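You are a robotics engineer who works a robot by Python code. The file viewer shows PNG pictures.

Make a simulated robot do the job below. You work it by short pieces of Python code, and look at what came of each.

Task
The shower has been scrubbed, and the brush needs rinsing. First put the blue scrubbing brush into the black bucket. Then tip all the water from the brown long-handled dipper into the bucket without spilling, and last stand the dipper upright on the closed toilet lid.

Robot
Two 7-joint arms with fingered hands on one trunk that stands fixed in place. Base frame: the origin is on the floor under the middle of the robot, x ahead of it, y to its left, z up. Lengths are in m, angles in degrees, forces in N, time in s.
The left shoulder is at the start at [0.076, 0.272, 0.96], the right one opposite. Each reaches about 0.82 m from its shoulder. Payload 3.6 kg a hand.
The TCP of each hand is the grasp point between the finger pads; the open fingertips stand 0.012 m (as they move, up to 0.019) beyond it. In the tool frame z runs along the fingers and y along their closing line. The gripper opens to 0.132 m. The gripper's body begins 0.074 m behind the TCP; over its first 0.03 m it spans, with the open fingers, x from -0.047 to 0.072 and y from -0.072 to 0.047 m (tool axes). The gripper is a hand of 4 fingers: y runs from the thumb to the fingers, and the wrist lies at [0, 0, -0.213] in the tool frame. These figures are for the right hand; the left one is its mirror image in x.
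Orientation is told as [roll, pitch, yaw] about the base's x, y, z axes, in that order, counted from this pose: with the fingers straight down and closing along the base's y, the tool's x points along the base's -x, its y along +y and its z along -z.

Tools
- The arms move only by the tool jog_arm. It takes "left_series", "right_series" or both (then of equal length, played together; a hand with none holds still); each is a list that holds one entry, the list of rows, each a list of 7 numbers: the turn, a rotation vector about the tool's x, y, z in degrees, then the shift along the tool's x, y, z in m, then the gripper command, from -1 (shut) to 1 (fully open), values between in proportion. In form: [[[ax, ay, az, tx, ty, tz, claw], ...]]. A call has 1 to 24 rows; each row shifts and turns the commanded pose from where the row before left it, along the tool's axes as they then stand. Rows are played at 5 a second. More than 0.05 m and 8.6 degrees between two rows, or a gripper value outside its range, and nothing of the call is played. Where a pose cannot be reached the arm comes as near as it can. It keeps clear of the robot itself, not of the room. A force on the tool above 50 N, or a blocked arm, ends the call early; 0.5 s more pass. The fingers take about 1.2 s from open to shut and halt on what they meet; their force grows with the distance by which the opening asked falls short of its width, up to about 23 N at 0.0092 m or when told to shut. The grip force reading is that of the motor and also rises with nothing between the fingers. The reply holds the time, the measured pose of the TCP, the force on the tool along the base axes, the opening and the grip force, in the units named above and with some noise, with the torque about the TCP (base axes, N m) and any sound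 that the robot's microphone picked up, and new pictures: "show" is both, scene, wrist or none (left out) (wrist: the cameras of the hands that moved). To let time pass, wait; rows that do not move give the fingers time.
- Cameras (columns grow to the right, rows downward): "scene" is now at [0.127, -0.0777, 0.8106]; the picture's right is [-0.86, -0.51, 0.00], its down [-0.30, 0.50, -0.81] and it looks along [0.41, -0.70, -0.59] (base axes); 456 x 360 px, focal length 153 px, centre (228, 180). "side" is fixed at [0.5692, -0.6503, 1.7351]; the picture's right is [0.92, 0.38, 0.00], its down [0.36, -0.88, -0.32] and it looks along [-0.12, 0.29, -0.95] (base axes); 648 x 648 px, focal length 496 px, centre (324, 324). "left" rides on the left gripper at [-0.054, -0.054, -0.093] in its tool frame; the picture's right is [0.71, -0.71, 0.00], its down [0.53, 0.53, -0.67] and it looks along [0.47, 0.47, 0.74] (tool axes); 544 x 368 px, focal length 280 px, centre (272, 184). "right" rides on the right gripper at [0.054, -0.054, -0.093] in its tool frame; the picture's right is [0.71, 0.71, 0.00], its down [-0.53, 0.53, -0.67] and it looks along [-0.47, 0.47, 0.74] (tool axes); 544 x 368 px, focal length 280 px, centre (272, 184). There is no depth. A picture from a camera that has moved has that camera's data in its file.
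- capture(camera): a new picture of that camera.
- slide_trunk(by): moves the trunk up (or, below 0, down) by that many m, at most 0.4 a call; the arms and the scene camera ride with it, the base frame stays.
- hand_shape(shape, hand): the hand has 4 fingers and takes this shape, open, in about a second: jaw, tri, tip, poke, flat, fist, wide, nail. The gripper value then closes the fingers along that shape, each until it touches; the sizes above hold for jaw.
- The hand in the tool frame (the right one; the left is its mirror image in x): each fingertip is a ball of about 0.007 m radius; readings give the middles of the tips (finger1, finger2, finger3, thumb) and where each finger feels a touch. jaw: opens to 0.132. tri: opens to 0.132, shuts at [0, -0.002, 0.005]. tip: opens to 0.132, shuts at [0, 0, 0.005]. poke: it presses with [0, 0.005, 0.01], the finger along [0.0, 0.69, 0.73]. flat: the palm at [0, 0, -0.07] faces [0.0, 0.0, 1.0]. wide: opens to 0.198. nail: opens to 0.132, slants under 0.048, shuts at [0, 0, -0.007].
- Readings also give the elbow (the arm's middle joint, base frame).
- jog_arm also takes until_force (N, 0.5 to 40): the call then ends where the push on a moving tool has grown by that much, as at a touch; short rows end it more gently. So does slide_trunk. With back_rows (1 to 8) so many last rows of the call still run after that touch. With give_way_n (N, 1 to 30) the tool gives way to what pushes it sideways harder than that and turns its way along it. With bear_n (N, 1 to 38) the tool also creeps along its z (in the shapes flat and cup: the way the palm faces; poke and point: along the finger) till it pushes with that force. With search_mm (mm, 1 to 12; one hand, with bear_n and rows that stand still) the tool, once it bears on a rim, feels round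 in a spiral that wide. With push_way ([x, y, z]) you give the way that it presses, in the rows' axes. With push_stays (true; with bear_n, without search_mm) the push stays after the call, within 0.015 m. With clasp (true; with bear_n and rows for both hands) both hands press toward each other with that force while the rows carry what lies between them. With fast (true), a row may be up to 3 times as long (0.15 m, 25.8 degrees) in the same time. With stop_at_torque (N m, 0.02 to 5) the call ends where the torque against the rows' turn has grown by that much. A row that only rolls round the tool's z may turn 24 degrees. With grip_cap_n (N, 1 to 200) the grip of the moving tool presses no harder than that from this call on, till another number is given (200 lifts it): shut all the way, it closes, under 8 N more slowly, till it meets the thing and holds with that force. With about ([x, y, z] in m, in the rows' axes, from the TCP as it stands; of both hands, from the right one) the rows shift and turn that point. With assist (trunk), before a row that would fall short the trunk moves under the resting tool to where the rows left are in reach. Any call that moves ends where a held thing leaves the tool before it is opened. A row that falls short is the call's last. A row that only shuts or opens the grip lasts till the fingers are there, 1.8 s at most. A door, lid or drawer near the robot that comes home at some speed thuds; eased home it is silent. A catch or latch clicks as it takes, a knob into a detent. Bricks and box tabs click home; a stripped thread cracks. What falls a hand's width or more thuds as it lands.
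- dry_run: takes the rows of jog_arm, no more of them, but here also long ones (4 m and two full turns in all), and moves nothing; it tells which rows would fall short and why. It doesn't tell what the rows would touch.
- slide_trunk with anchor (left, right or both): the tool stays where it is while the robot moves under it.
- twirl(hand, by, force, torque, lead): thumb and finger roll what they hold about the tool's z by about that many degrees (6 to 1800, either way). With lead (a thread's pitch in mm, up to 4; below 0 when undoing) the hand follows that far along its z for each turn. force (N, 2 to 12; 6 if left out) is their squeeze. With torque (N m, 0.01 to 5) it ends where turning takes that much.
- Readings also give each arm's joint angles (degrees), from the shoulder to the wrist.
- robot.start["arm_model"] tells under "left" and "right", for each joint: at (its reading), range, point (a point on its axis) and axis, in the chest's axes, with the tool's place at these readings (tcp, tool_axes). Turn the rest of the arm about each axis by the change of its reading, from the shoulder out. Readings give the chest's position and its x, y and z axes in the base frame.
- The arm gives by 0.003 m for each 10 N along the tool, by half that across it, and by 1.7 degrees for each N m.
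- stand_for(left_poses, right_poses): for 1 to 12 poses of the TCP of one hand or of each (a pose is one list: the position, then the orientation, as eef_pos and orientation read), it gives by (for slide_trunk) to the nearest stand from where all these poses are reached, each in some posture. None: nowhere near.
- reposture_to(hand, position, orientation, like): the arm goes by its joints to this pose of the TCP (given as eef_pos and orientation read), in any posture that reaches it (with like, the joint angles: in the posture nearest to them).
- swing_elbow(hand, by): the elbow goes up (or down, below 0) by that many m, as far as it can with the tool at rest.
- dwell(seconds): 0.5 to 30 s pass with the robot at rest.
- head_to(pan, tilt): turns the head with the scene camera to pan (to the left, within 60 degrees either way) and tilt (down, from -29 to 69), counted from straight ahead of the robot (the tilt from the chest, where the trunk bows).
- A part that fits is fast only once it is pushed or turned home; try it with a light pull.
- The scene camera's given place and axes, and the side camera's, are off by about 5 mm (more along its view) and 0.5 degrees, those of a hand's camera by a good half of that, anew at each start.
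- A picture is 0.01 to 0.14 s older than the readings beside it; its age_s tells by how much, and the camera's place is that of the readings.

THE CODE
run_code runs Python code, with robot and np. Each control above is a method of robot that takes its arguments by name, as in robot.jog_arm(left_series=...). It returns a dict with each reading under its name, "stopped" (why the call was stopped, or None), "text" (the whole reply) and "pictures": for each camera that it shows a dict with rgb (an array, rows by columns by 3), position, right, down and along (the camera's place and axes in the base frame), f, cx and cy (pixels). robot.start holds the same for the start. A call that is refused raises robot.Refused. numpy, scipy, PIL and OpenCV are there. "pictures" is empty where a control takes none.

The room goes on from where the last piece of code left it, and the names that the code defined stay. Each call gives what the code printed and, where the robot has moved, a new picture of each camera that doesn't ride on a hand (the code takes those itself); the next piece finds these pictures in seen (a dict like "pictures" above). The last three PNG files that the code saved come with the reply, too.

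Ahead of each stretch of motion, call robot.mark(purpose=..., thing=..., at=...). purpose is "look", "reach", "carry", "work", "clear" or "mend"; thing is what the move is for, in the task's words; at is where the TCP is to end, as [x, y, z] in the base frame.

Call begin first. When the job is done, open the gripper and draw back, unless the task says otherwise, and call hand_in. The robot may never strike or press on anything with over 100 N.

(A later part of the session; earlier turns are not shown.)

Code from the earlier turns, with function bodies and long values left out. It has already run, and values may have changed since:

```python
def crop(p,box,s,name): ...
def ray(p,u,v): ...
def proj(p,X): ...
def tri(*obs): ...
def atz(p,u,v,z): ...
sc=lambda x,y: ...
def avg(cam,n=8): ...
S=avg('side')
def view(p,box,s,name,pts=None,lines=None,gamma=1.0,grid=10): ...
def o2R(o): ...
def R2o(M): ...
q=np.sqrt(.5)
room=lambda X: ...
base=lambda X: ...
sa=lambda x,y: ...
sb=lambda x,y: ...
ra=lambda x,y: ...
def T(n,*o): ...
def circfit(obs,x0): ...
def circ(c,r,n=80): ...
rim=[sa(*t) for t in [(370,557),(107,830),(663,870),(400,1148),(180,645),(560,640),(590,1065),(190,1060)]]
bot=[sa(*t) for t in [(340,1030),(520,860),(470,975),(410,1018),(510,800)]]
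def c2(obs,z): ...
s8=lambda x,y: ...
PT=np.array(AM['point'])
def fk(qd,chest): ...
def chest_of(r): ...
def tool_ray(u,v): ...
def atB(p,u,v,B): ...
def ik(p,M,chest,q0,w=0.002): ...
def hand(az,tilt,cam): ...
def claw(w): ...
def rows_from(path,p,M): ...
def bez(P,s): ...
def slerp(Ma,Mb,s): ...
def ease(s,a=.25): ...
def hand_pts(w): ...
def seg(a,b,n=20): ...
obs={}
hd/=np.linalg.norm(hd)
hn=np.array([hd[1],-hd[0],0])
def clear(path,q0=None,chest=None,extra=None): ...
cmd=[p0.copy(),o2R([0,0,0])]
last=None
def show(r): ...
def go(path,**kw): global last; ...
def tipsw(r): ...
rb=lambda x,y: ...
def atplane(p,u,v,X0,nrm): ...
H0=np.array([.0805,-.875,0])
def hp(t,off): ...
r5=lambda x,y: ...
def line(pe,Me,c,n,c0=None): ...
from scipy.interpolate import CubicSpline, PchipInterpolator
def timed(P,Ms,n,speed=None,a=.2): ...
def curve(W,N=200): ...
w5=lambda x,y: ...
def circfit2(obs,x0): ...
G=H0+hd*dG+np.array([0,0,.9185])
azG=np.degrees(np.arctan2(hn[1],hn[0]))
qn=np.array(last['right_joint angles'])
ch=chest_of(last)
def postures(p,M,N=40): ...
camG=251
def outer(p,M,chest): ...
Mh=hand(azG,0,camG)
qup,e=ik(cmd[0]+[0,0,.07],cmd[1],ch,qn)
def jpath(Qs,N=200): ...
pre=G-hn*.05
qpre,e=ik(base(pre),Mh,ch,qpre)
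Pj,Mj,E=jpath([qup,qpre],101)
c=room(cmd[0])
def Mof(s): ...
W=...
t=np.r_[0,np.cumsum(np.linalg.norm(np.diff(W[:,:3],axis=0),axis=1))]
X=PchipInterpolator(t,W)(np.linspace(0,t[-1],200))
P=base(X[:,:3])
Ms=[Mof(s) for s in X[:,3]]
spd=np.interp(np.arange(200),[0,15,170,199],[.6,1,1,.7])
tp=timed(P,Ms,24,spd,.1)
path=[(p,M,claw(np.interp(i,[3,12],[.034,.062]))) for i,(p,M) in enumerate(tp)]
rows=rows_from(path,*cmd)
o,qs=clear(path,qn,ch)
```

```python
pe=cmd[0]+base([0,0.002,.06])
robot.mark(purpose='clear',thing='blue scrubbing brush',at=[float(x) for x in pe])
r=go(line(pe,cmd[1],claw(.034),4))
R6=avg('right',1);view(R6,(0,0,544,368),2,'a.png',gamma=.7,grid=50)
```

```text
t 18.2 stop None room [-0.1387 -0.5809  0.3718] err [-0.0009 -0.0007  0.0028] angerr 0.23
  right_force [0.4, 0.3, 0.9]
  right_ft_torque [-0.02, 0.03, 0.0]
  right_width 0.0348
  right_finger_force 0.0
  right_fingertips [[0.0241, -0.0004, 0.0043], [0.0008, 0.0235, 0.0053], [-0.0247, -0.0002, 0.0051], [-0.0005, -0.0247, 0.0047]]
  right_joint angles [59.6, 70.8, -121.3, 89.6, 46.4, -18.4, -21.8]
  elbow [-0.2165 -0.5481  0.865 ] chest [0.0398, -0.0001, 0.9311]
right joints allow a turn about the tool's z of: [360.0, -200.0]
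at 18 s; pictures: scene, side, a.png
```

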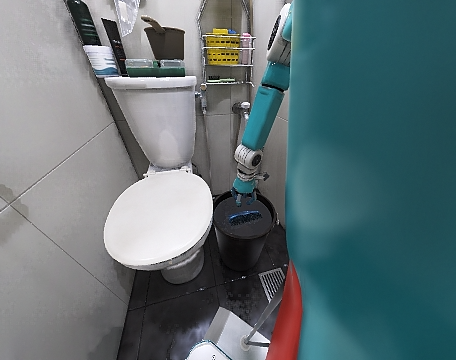

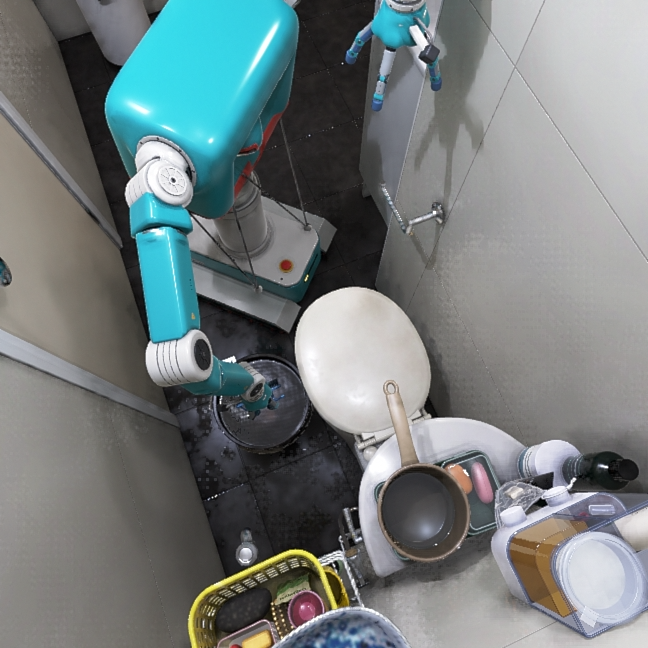

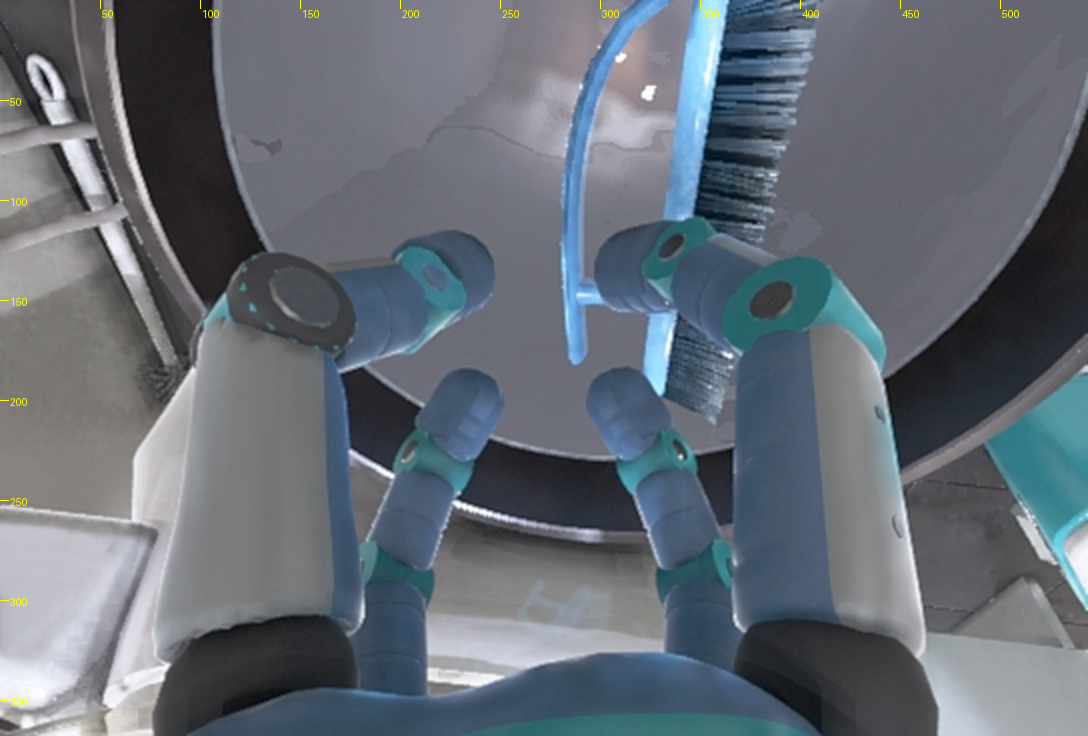

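```python
qn=np.array(last['right_joint angles']);ch=chest_of(last)
c=room(cmd[0])
W=np.array([[*c,0],[-.112,-.615,.47,.19],[-.04,-.69,.60,.44],[.003,-.755,.76,.73],[.008,-.80,.875,.93],[*(pre-hn*.016-[0,0,.004]),.995],[*pre,1]])
t=np.r_[0,np.cumsum(np.linalg.norm(np.diff(W[:,:3],axis=0),axis=1))]
X=PchipInterpolator(t,W)(np.linspace(0,t[-1],200))
P=base(X[:,:3]);Ms=[Mof(s) for s in X[:,3]]
tp=timed(P,Ms,22,np.interp(np.arange(200),[0,170,199],[1,1,.7]),.13)
path=[(p,M,claw(np.interp(i,[0,10],[.038,.062]))) for i,(p,M) in enumerate(tp)]
rows=rows_from(path,*cmd);print(np.linalg.norm(np.array(rows)[:,:3],axis=1).max(),np.linalg.norm(np.array(rows)[:,3:6],axis=1).max())
o,qs=clear(path,qn,ch);print(o);print(min(outer(*x[:2],ch)[0] for x in path),qs[-1])
d1=robot.dry_run(right_series=[rows])['text'];d2=robot.dry_run(right_series=[rows+[[0,0,-170,0,0,0,0]]])['text'];print(d1,d2)
if d1.startswith('every') and d2.startswith('every') and min(v[0] for v in o.values())>.012:
    robot.mark(purpose='reach',thing='brown long-handled dipper',at=[float(x) for x in base(G)])
    r=go(path)
    R7=avg('right',6);R7['cx']=273.5;view(R7,(0,0,544,368),2,'a.png',gamma=.8,grid=50)
```

```text
7.367475802463705 0.04283700045292394
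{'dhandle': (0.023, 21), 'cup': (0.018, 21), 'tank': (0.045, 16), 'boxes': (0.048, 18), 'caddy': (0.08, 19), 'lid': (0.068, 5), 'bucket': (0.089, 0), 'wallL': (0.039, 10), 'wallR': (0.325, 21), 'knob': (0.066, 15), 'tankbody': (0.053, 16)}
-0.371 (array([ 54.,  95., -57.,  68.,  24.,  49., 100.]), np.float64(0.0), array([-0.29, -0.53,  0.97]))
every row is in reach
right fingertips at the last pose, as now bent (base frame): [[0.6, -0.531, 0.931], [0.619, -0.557, 0.942], [0.625, -0.566, 0.91], [0.607, -0.54, 0.898]] every row is in reach
right fingertips at the last pose, as now bent (base frame): [[0.624, -0.565, 0.906], [0.605, -0.537, 0.901], [0.602, -0.533, 0.934], [0.621, -0.56, 0.939]]
t 22.9 stop None room [ 0.0411 -0.8192  0.9201] err [-0.0001  0.002   0.0016] angerr 0.35
  right_force [-0.6, 0.0, 0.9]
  right_ft_torque [0.0, 0.02, -0.01]
  right_width 0.0618
  right_finger_force 0.0
  right_fingertips [[0.0382, 0.0004, 0.0051], [-0.0002, 0.0379, 0.006], [-0.0379, -0.0003, 0.0048], [0.0004, -0.0375, 0.0044]]
  right_joint angles [52.9, 95.0, -55.1, 67.2, 22.0, 49.2, 102.3]
  elbow [-0.2922 -0.5223  0.9699] chest [0.0399, -0.0002, 0.9311]
right joints allow a turn about the tool's z of: [70.0, -310.0]
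at 23 s; pictures: scene, side, a.png
```

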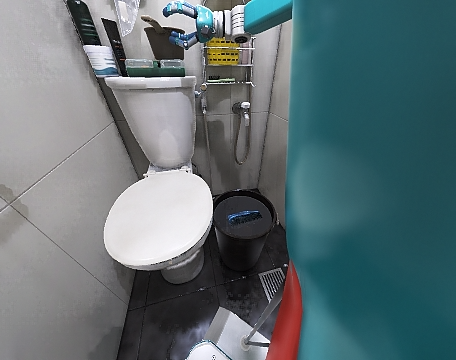

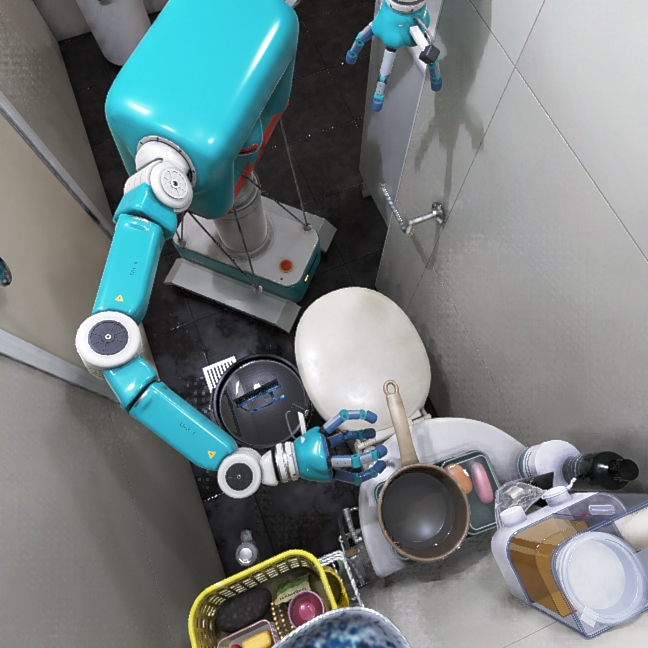

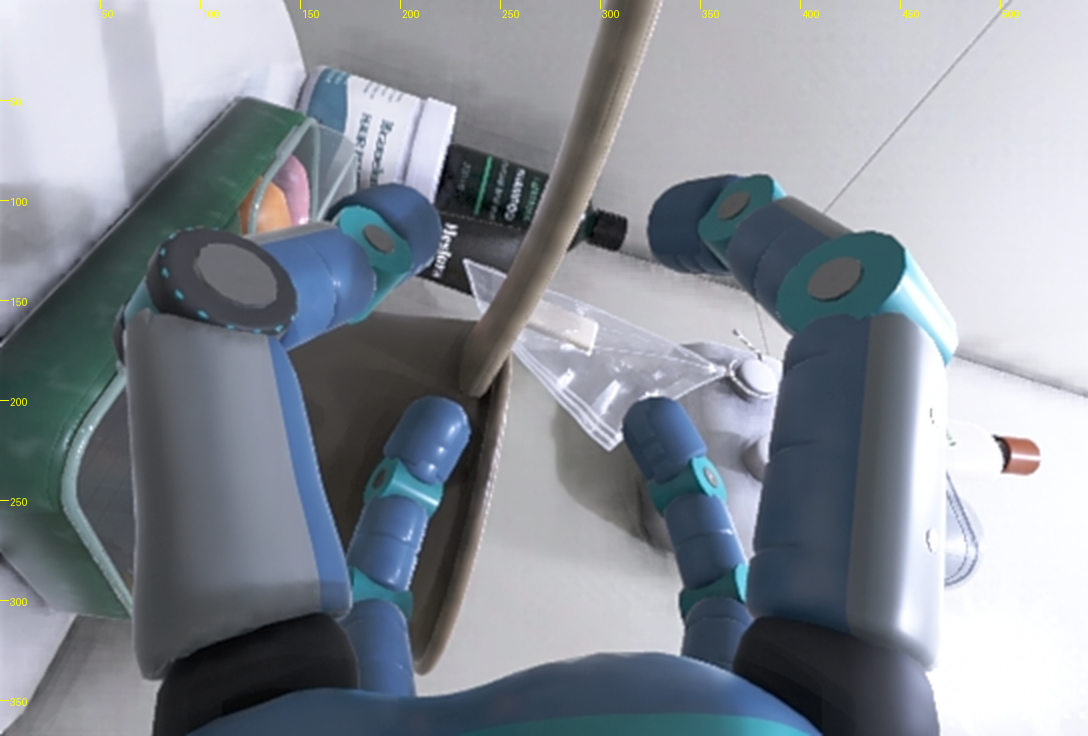

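```python
S4=avg('side',6);S4['cx']=S['cx'];S4['cy']=S['cy']
cl=[base([H0+hd*d+[0,0,z] for d,z in[(0,.9125),(.02,.915),(.046,.9185),(.067,.92),(.09,.92),(.12,.918)]])]
view(R7,(200,0,360,230),5,'a.png',pts=tipsw(last)+[base(G)],lines=cl,gamma=.8)
view(S4,(330,370,480,570),6,'b.png',pts=tipsw(last)+[base(G)],lines=cl+[base(circ([.070,-.9455,.924],.071))],gamma=.8)
print(room(R7['position']))
```

```text
[-0.038  -0.7323  0.8952]
at 23 s; pictures: a.png, b.png
```

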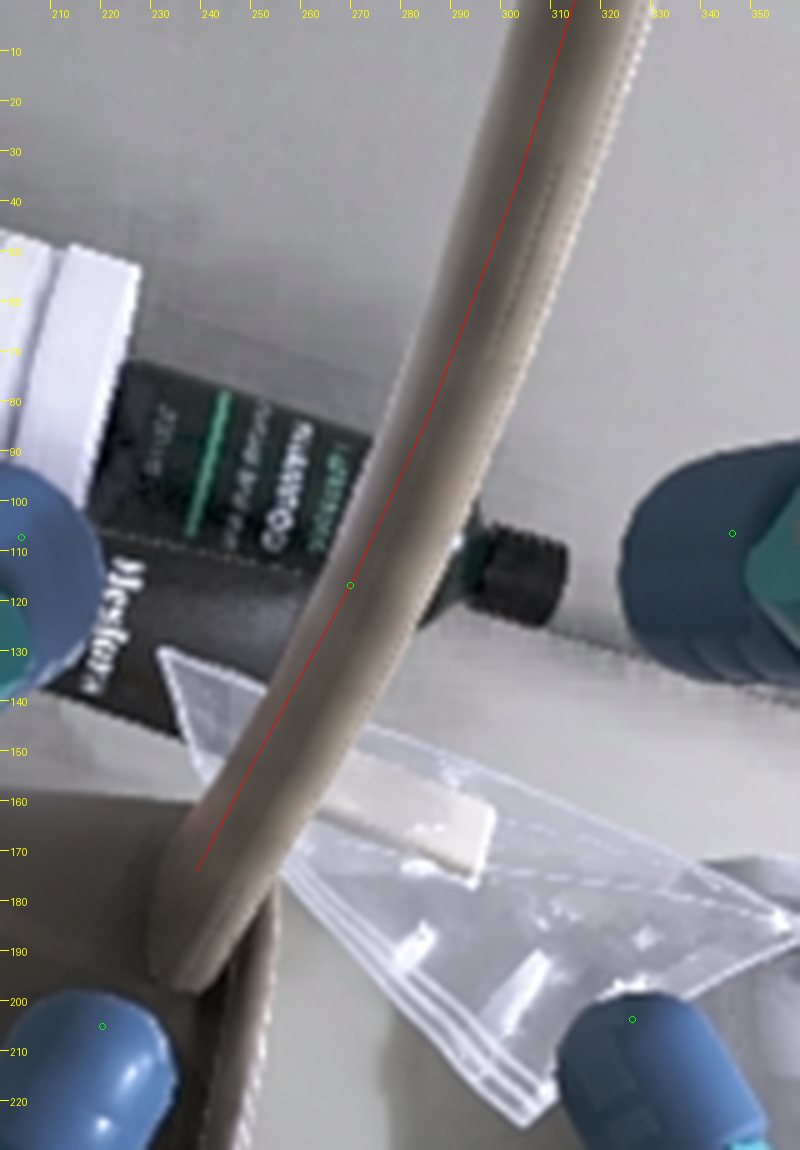

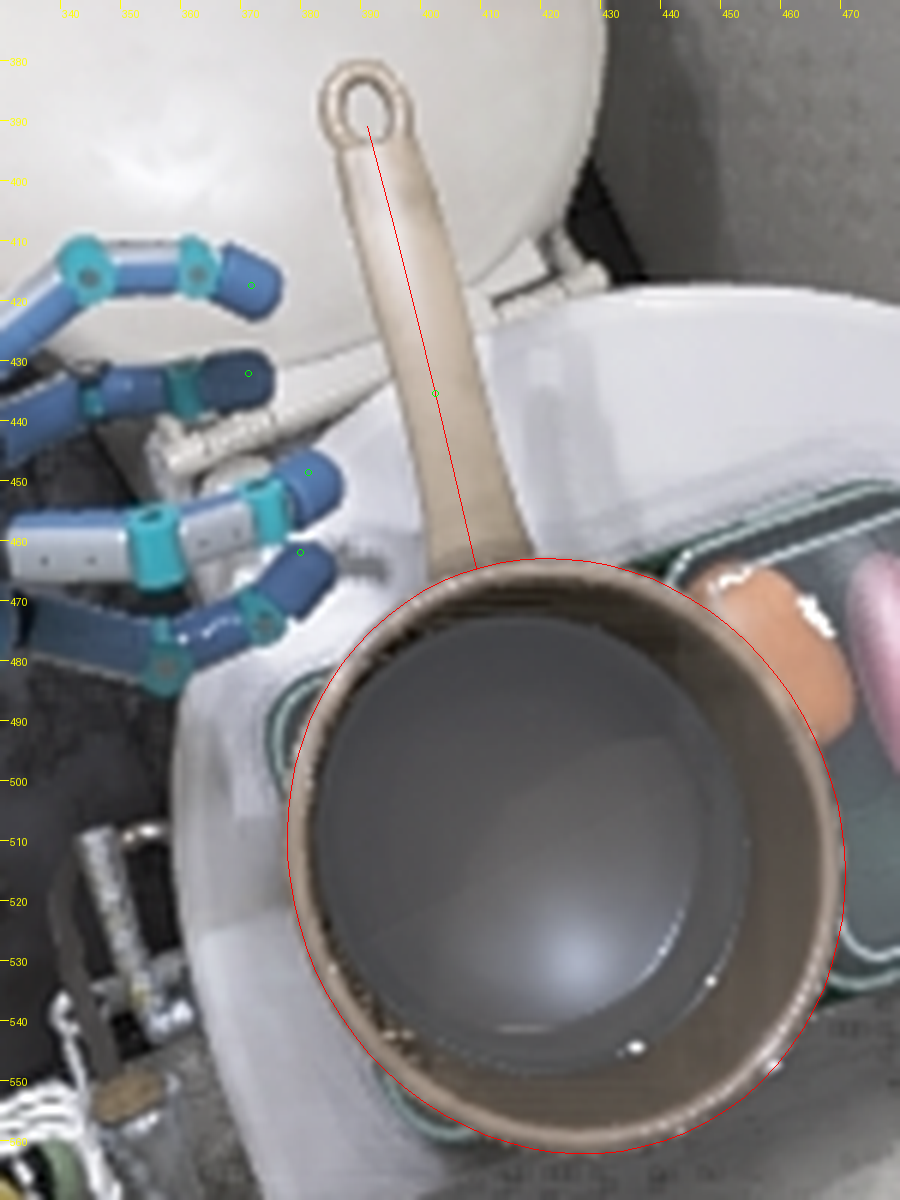

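```python
def handcam(p,pos,M):
    o=dict(p);o['position']=pos+M@np.array([.054,-.054,-.093])
    al=np.array([-.4723,.4723,.7443]);rt=np.array([q,q,0]);dn=np.cross(al,rt)
    o['along'],o['right'],o['down']=M@al,M@rt,M@dn;o['cx']=272;return o
pm=np.array(last['right_eef_pos'])
Rn=handcam(R7,pm,cmd[1])
print(proj(Rn,[pm+cmd[1]@np.array(v) for v in([.0378,0,.005],[0,.0378,.005],[-.0378,0,.005],[0,-.0378,.005])]))
r7=lambda x,y:(Rn,200+x/5,y/5)
print('bottom (far edge)')
for t in[(510,0),(462,210),(400,380),(335,535),(270,690),(200,800)]:
    X=atplane(*r7(*t),H0+hn*.009,hn);print(round((X-H0)@hd,4),round(X[2],4))
print('top (near edge)')
for t in[(655,0),(590,215),(520,385),(460,540),(375,715),(300,835),(215,985)]:
    X=atplane(*r7(*t),H0-hn*.007,hn);print(round((X-H0)@hd,4),round(X[2],4))
T('root near corner',r7(185,992),(S4,330+428/6,370+577/6))
```

```text
[[342.67   108.6318]
 [324.8735 206.3147]
 [219.1367 206.3186]
 [201.3467 108.636 ]]
bottom (far edge)
0.1027 0.9156
0.0848 0.918
0.067 0.918
0.0477 0.9171
0.025 0.9159
0.0053 0.912
top (near edge)
0.1083 0.9246
0.0919 0.9266
0.0759 0.9267
0.059 0.9272
0.0357 0.926
0.0163 0.9231
-0.0121 0.92
root near corner [ 0.0646 -0.8738  0.9151] [0.003, 0.003]
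at 23 s; pictures: none, as the robot has not moved
```

```python
camG=253
Mh=hand(azG,0,camG)
pe=cmd[0]+base(hn*.045-hd*.0015+[0,0,.001])
r=go(line(pe,Mh,claw(.062),5),until_force=4)
R8=avg('right',4);view(R8,(150,30,400,290),4,'a.png',gamma=.8)
S5=avg('side',4);S5['cx']=S['cx'];S5['cy']=S['cy']
view(S5,(350,390,460,500),9,'b.png',pts=tipsw(last),gamma=.8)
print([( round((x-H0)@hd,4),round((x-H0)@hn,4),round(x[2],4)) for x in room(tipsw(last))])
```

```text
t 25.4 stop None room [ 0.0834 -0.8302  0.9213] err [-0.0003 -0.0001  0.0018] angerr 0.37
  right_force [-0.6, -0.8, -0.7]
  right_ft_torque [0.02, -0.01, -0.02]
  right_width 0.0618
  right_finger_force 0.1
  right_fingertips [[0.0382, 0.0004, 0.0051], [-0.0002, 0.0379, 0.006], [-0.0379, -0.0003, 0.0048], [0.0004, -0.0375, 0.0044]]
  right_joint angles [59.9, 89.2, -56.9, 64.2, 15.9, 44.8, 108.0]
  elbow [-0.2692 -0.5368  0.9538] chest [0.0399, -0.0002, 0.9311]
right joints allow a turn about the tool's z of: [70.0, -320.0]
[(np.float64(0.078), np.float64(0.0), np.float64(0.9396)), (np.float64(0.0265), np.float64(0.0007), np.float64(0.9546)), (np.float64(0.0112), np.float64(-0.0008), np.float64(0.9032)), (np.float64(0.0626), np.float64(-0.0009), np.float64(0.8884))]
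at 25 s; pictures: scene, side, a.png, b.png
```

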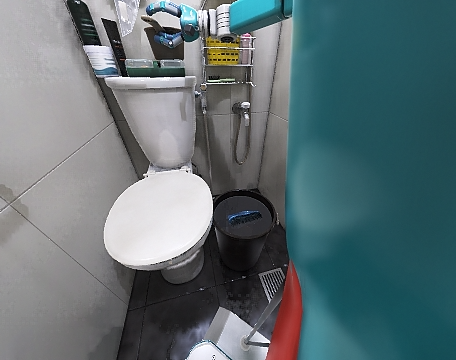

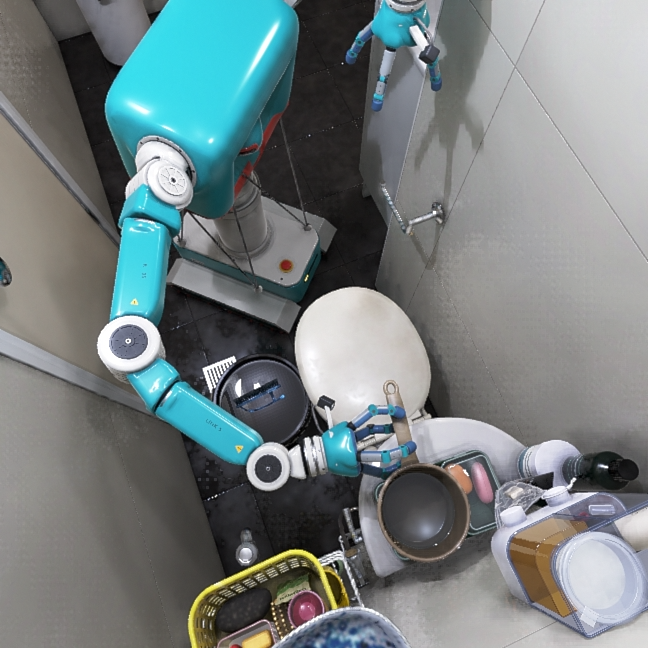

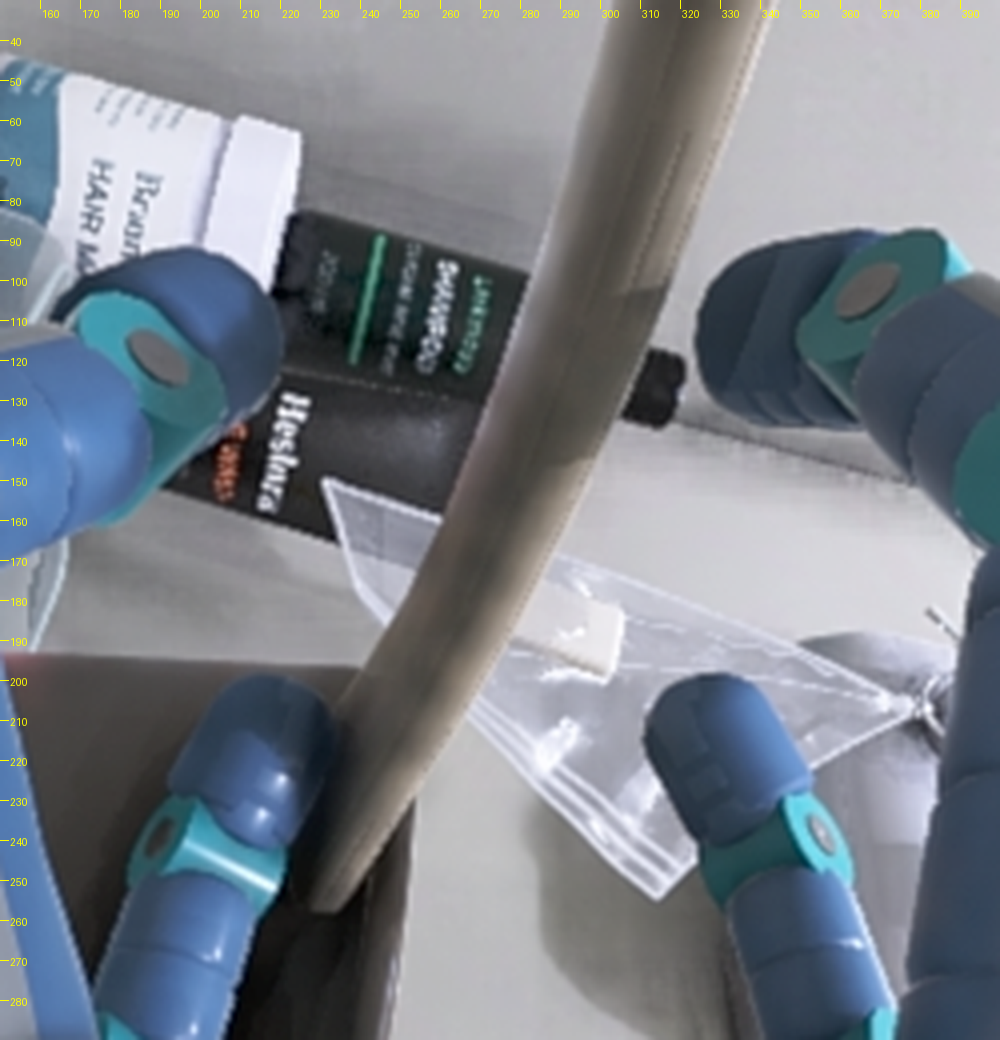

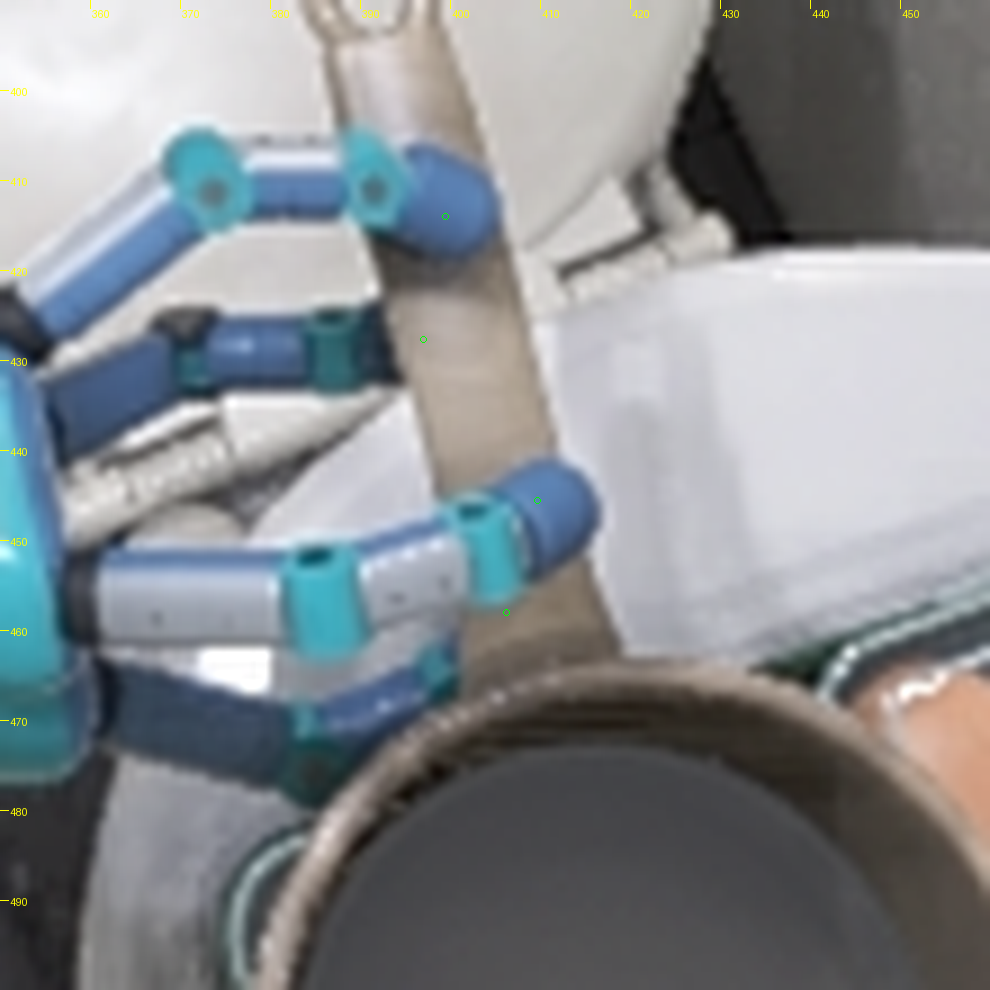

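```python
r=go([(cmd[0],cmd[1],-1.)]*2,grip_cap_n=200)
R9=avg('right',4);view(R9,(150,30,400,290),4,'a.png',gamma=.8)
S6=avg('side',4);S6['cx']=S['cx'];S6['cy']=S['cy']
view(S6,(330,370,480,570),6,'b.png',pts=tipsw(last),lines=cl+[base(circ([.070,-.9455,.924],.071))],gamma=.8)
print([( round((x-H0)@hd,4),round((x-H0)@hn,4),round(x[2],4)) for x in room(tipsw(last))])
```

```text
t 28.6 stop None room [ 0.0851 -0.8299  0.9216] err [0.0007 0.0013 0.0021] angerr 0.9
  right_force [-0.3, 0.8, 0.9]
  right_ft_torque [0.33, 0.28, 0.04]
  right_width 0.01
  right_finger_force 23.3
  right_fingertips [[0.0168, -0.0002, 0.0097], [0.0003, 0.0086, 0.0036], [-0.0224, 0.0006, 0.0108], [0.0006, -0.0133, 0.0043]]
  right_joint angles [59.9, 89.3, -57.0, 64.5, 15.9, 44.6, 108.6]
  elbow [-0.2692 -0.5368  0.9538] chest [0.0403, -0.0004, 0.931]
right_mean force: [0.13, -0.01, -0.42]
right_touch: [[0.0151, -0.0027, 0.0101], [-0.0018, 0.0052, 0.0045], [-0.02, 0.0026, 0.0112], [0.0021, -0.01, 0.004]]
right joints allow a turn about the tool's z of: [70.0, -320.0]
[(np.float64(0.0599), np.float64(0.0061), np.float64(0.9295)), (np.float64(0.0413), np.float64(-0.0001), np.float64(0.9293)), (np.float64(0.0252), np.float64(0.0069), np.float64(0.9113)), (np.float64(0.0521), np.float64(0.0005), np.float64(0.9102))]
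at 29 s; pictures: scene, side, a.png, b.png
```

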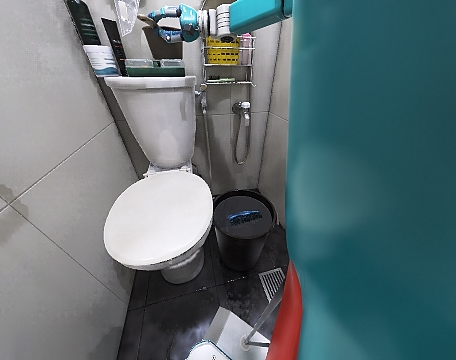

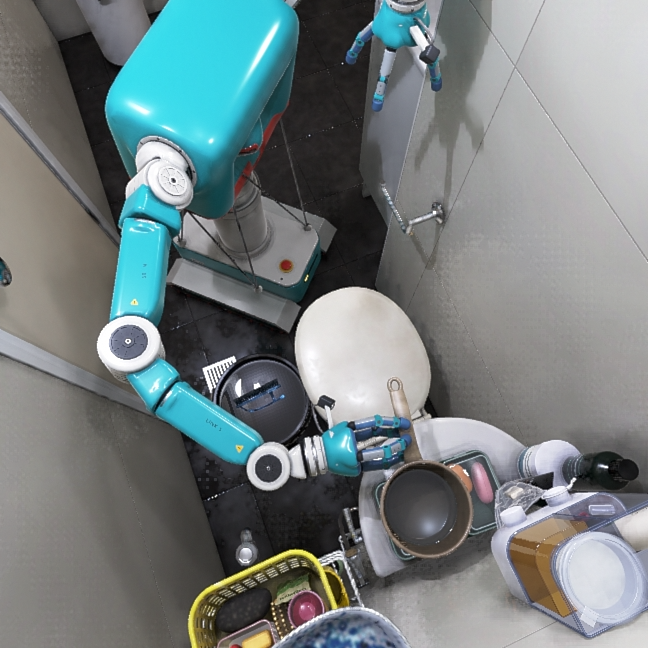

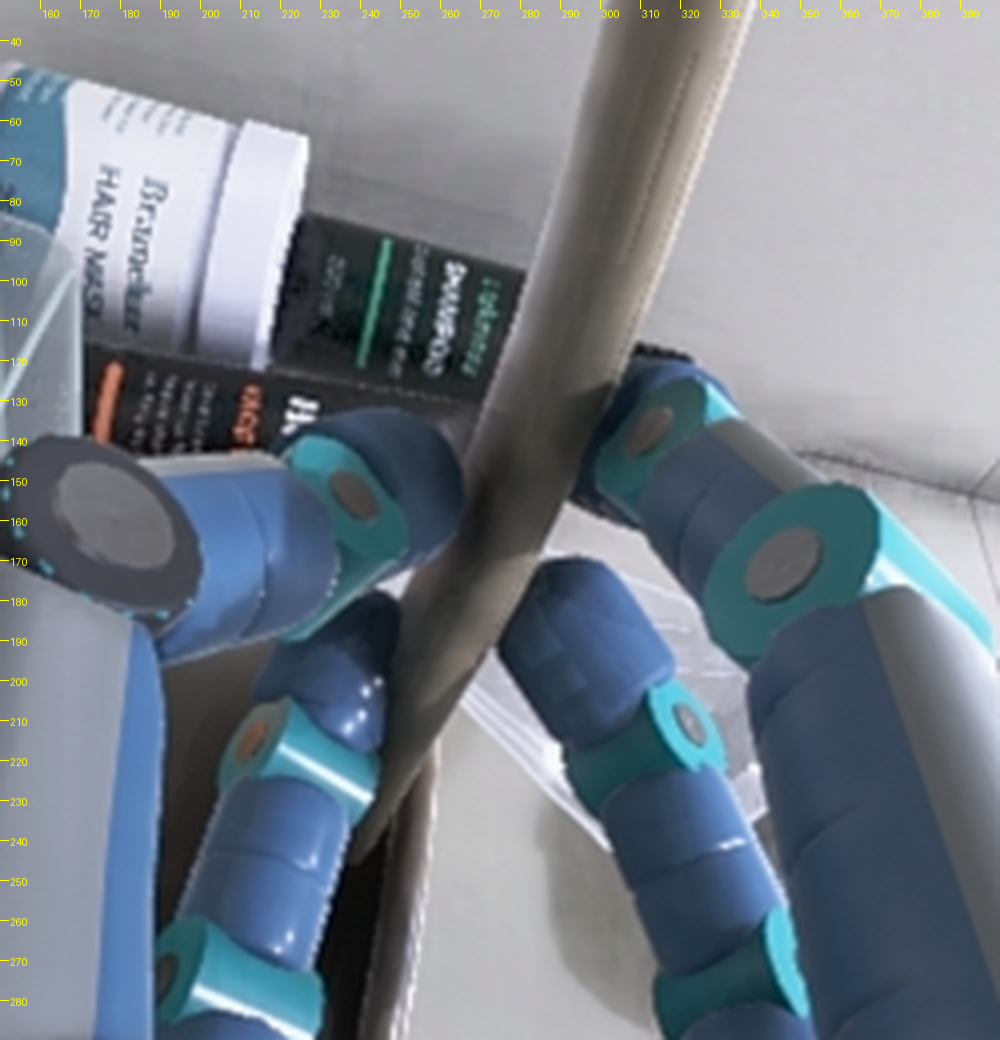

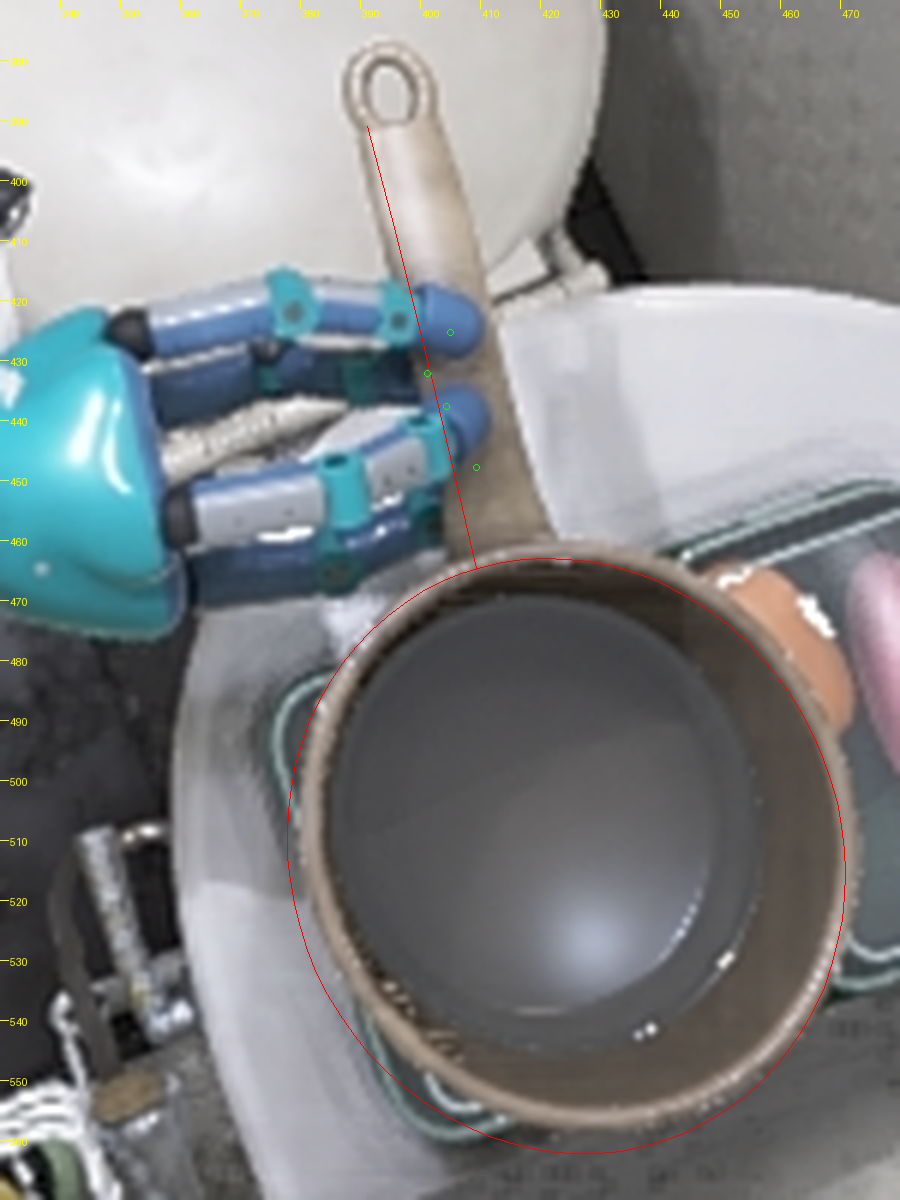

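```python
pe=cmd[0]+base([-.003,.012,.025])
robot.mark(purpose='carry',thing='brown long-handled dipper',at=[float(x) for x in base([0,-.53,.58])])
p0_,M0_=cmd[0].copy(),cmd[1].copy()
path=[(p0_+base(bez([[0,0,0],[0,0,.018],[-.003,.012,.025]],ease(i/5,.35))),M0_,-1.) for i in range(1,6)]
r=go(path)
R10=avg('right',4);view(R10,(150,30,400,290),4,'a.png',gamma=.8)
S7=avg('side',4);S7['cx']=S['cx'];S7['cy']=S['cy']
view(S7,(330,360,490,570),6,'b.png',pts=tipsw(last),gamma=.8)
C7=avg('scene',6);view(C7,(115,0,215,90),11,'c.png',gamma=.7)
```

```text
t 30.1 stop None room [ 0.0816 -0.818   0.9465] err [0.0004 0.0009 0.002 ] angerr 0.23
  right_force [-0.4, 0.3, -4.1]
  right_ft_torque [0.3, 0.27, -0.01]
  right_width 0.0105
  right_finger_force 23.0
  right_fingertips [[0.0146, 0.0, 0.0083], [0.0003, 0.0086, 0.0036], [-0.021, -0.0003, 0.0095], [0.0006, -0.0133, 0.0043]]
  right_joint angles [60.1, 93.3, -56.0, 69.6, 16.6, 42.4, 109.7]
  elbow [-0.2766 -0.5299  0.9706] chest [0.0403, -0.0004, 0.931]
right_touch: [[0.0132, -0.0026, 0.0098], [-0.0014, 0.006, 0.0045], [-0.0193, 0.0033, 0.0095], [0.002, -0.01, 0.0038]]
right joints allow a turn about the tool's z of: [70.0, -320.0]
at 30 s; pictures: scene, side, a.png, b.png, c.png
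```

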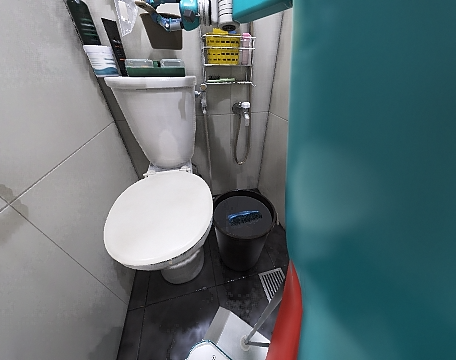

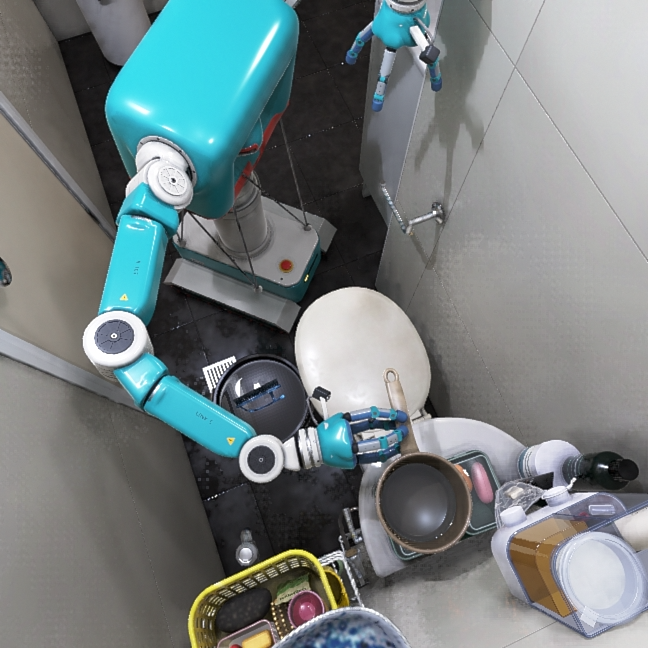

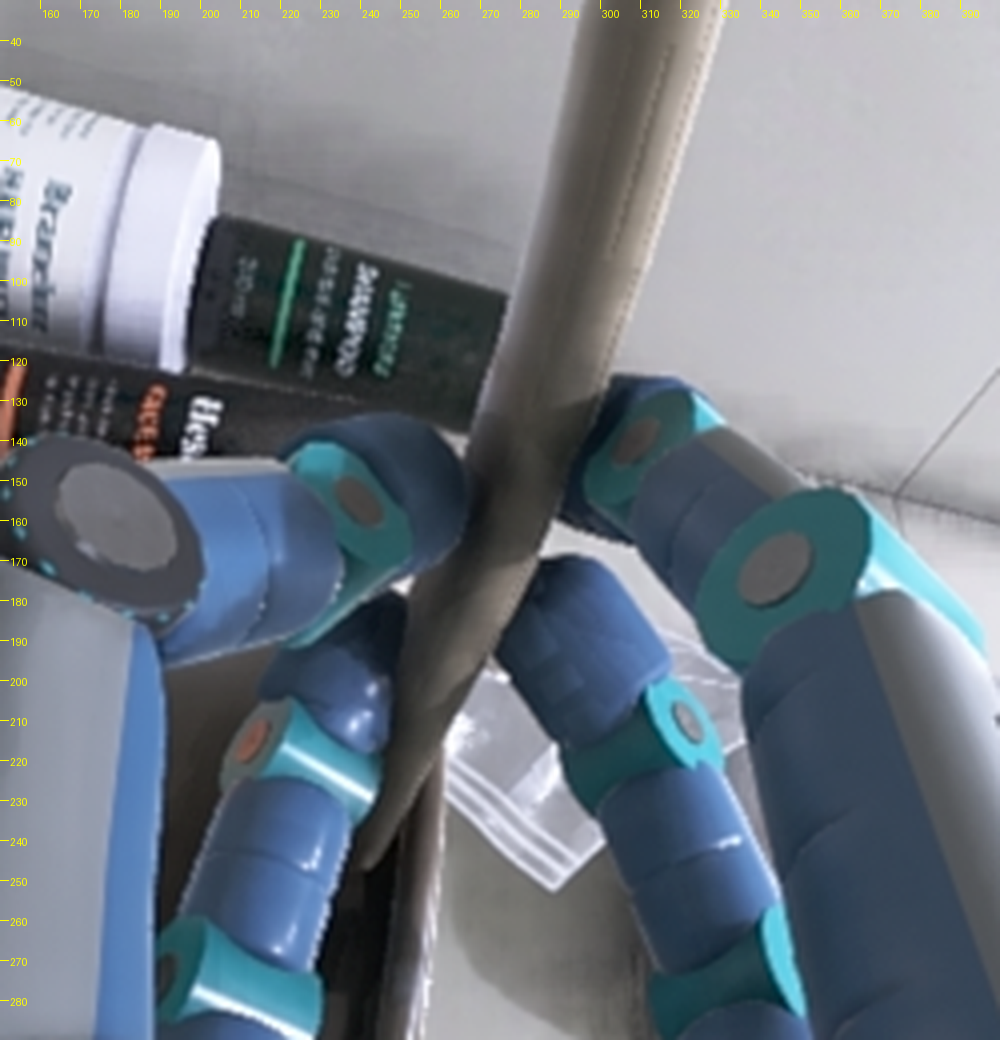

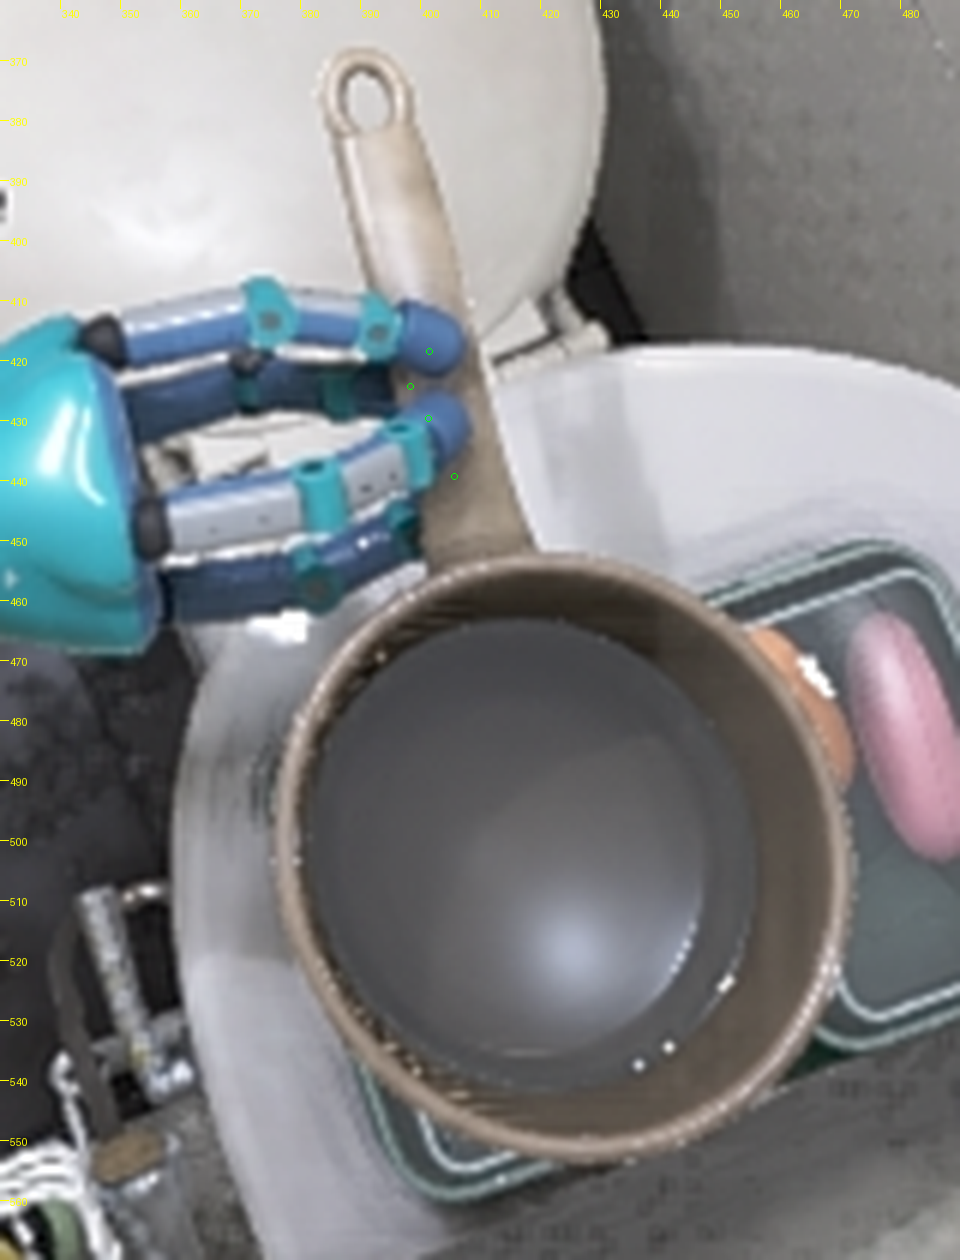

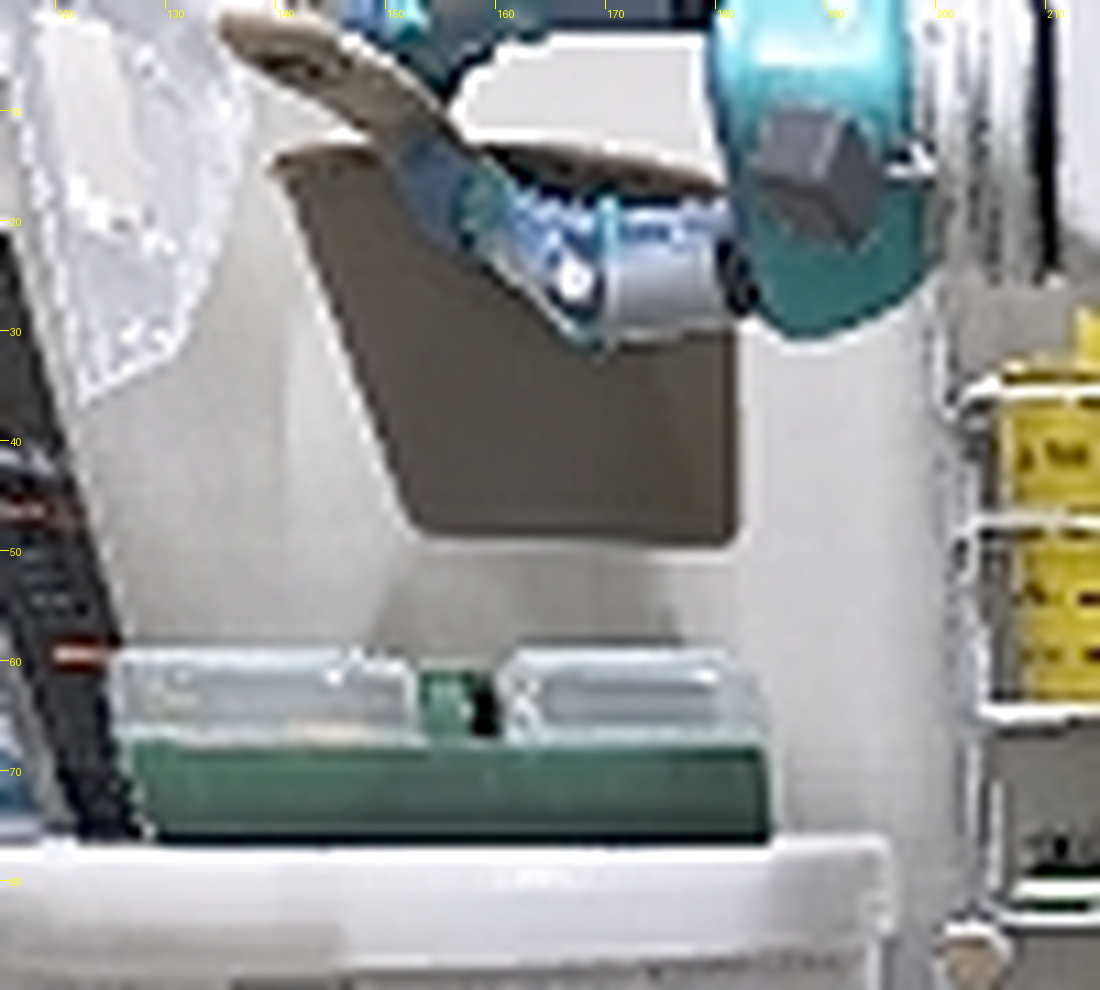

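```python
s7=lambda x,y:(S7,330+x/6,360+y/6)
c7=lambda x,y:(C7,115+x/11,y/11)
T('ring end now',s7(362,48),c7(255,28));T('ring end start',sa(182,62),sb(350,140))
rim7=[s7(*t) for t in[(540,551),(274,830),(852,880),(590,1162),(350,645),(740,635),(775,1080),(365,1070)]]
bot7=[s7(*t) for t in[(520,1053),(703,880),(660,990),(590,1042),(698,820)]]
for z in(.948,.953,.958):print(c2(rim7,z))
for z in(.87,):print(c2(bot7,z))
print('start rim',c2(rim,.924),'bot',c2(bot,.842))
# scene silhouette: bottom corners and rim's left tip, now and at the start
for n,a,b in(('rim left',c7(275,163),sb(348,290)),('bottom right',c7(735,540),sb(820,655)),('bottom left',c7(420,532),sb(490,645))):
    print(n,atB(*a,-.928),atB(*b,-.9455))
print('rim front top',atB(*c7(500,143),-.858),atB(*sb(590,262),-.876))
```

```text
ring end now [ 0.1106 -0.7248  0.9392] [0.0023, 0.0023]
ring end start [ 0.1061 -0.7404  0.9193] [0.0022, 0.0022]
(array([ 0.0712, -0.9307,  0.948 ]), np.float64(0.07144202057929677), np.float64(0.0008665327983334442))
(array([ 0.0704, -0.9303,  0.953 ]), np.float64(0.07098818993148032), np.float64(0.000861028206482109))
(array([ 0.0696, -0.9299,  0.958 ]), np.float64(0.07053435928366512), np.float64(0.0008555236148979489))
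(array([ 0.0722, -0.933 ,  0.87  ]), np.float64(0.05097406071199303), np.float64(0.00010724432446801435))
start rim (array([ 0.0695, -0.9451,  0.924 ]), np.float64(0.07060658881947639), np.float64(0.0010468948492899643)) bot (array([ 0.072 , -0.9462,  0.842 ]), np.float64(0.050083240653824336), np.float64(0.0006650395680830243))
rim left [ 0.1373 -0.928   0.956 ] [ 0.1375 -0.9455  0.9248]
bottom right [ 0.0169 -0.928   0.8717] [ 0.016  -0.9455  0.8415]
bottom left [ 0.119  -0.928   0.8717] [ 0.1195 -0.9455  0.843 ]
rim front top [ 0.068  -0.858   0.9499] [ 0.0649 -0.876   0.9228]
at 30 s; pictures: none, as the robot has not moved
```

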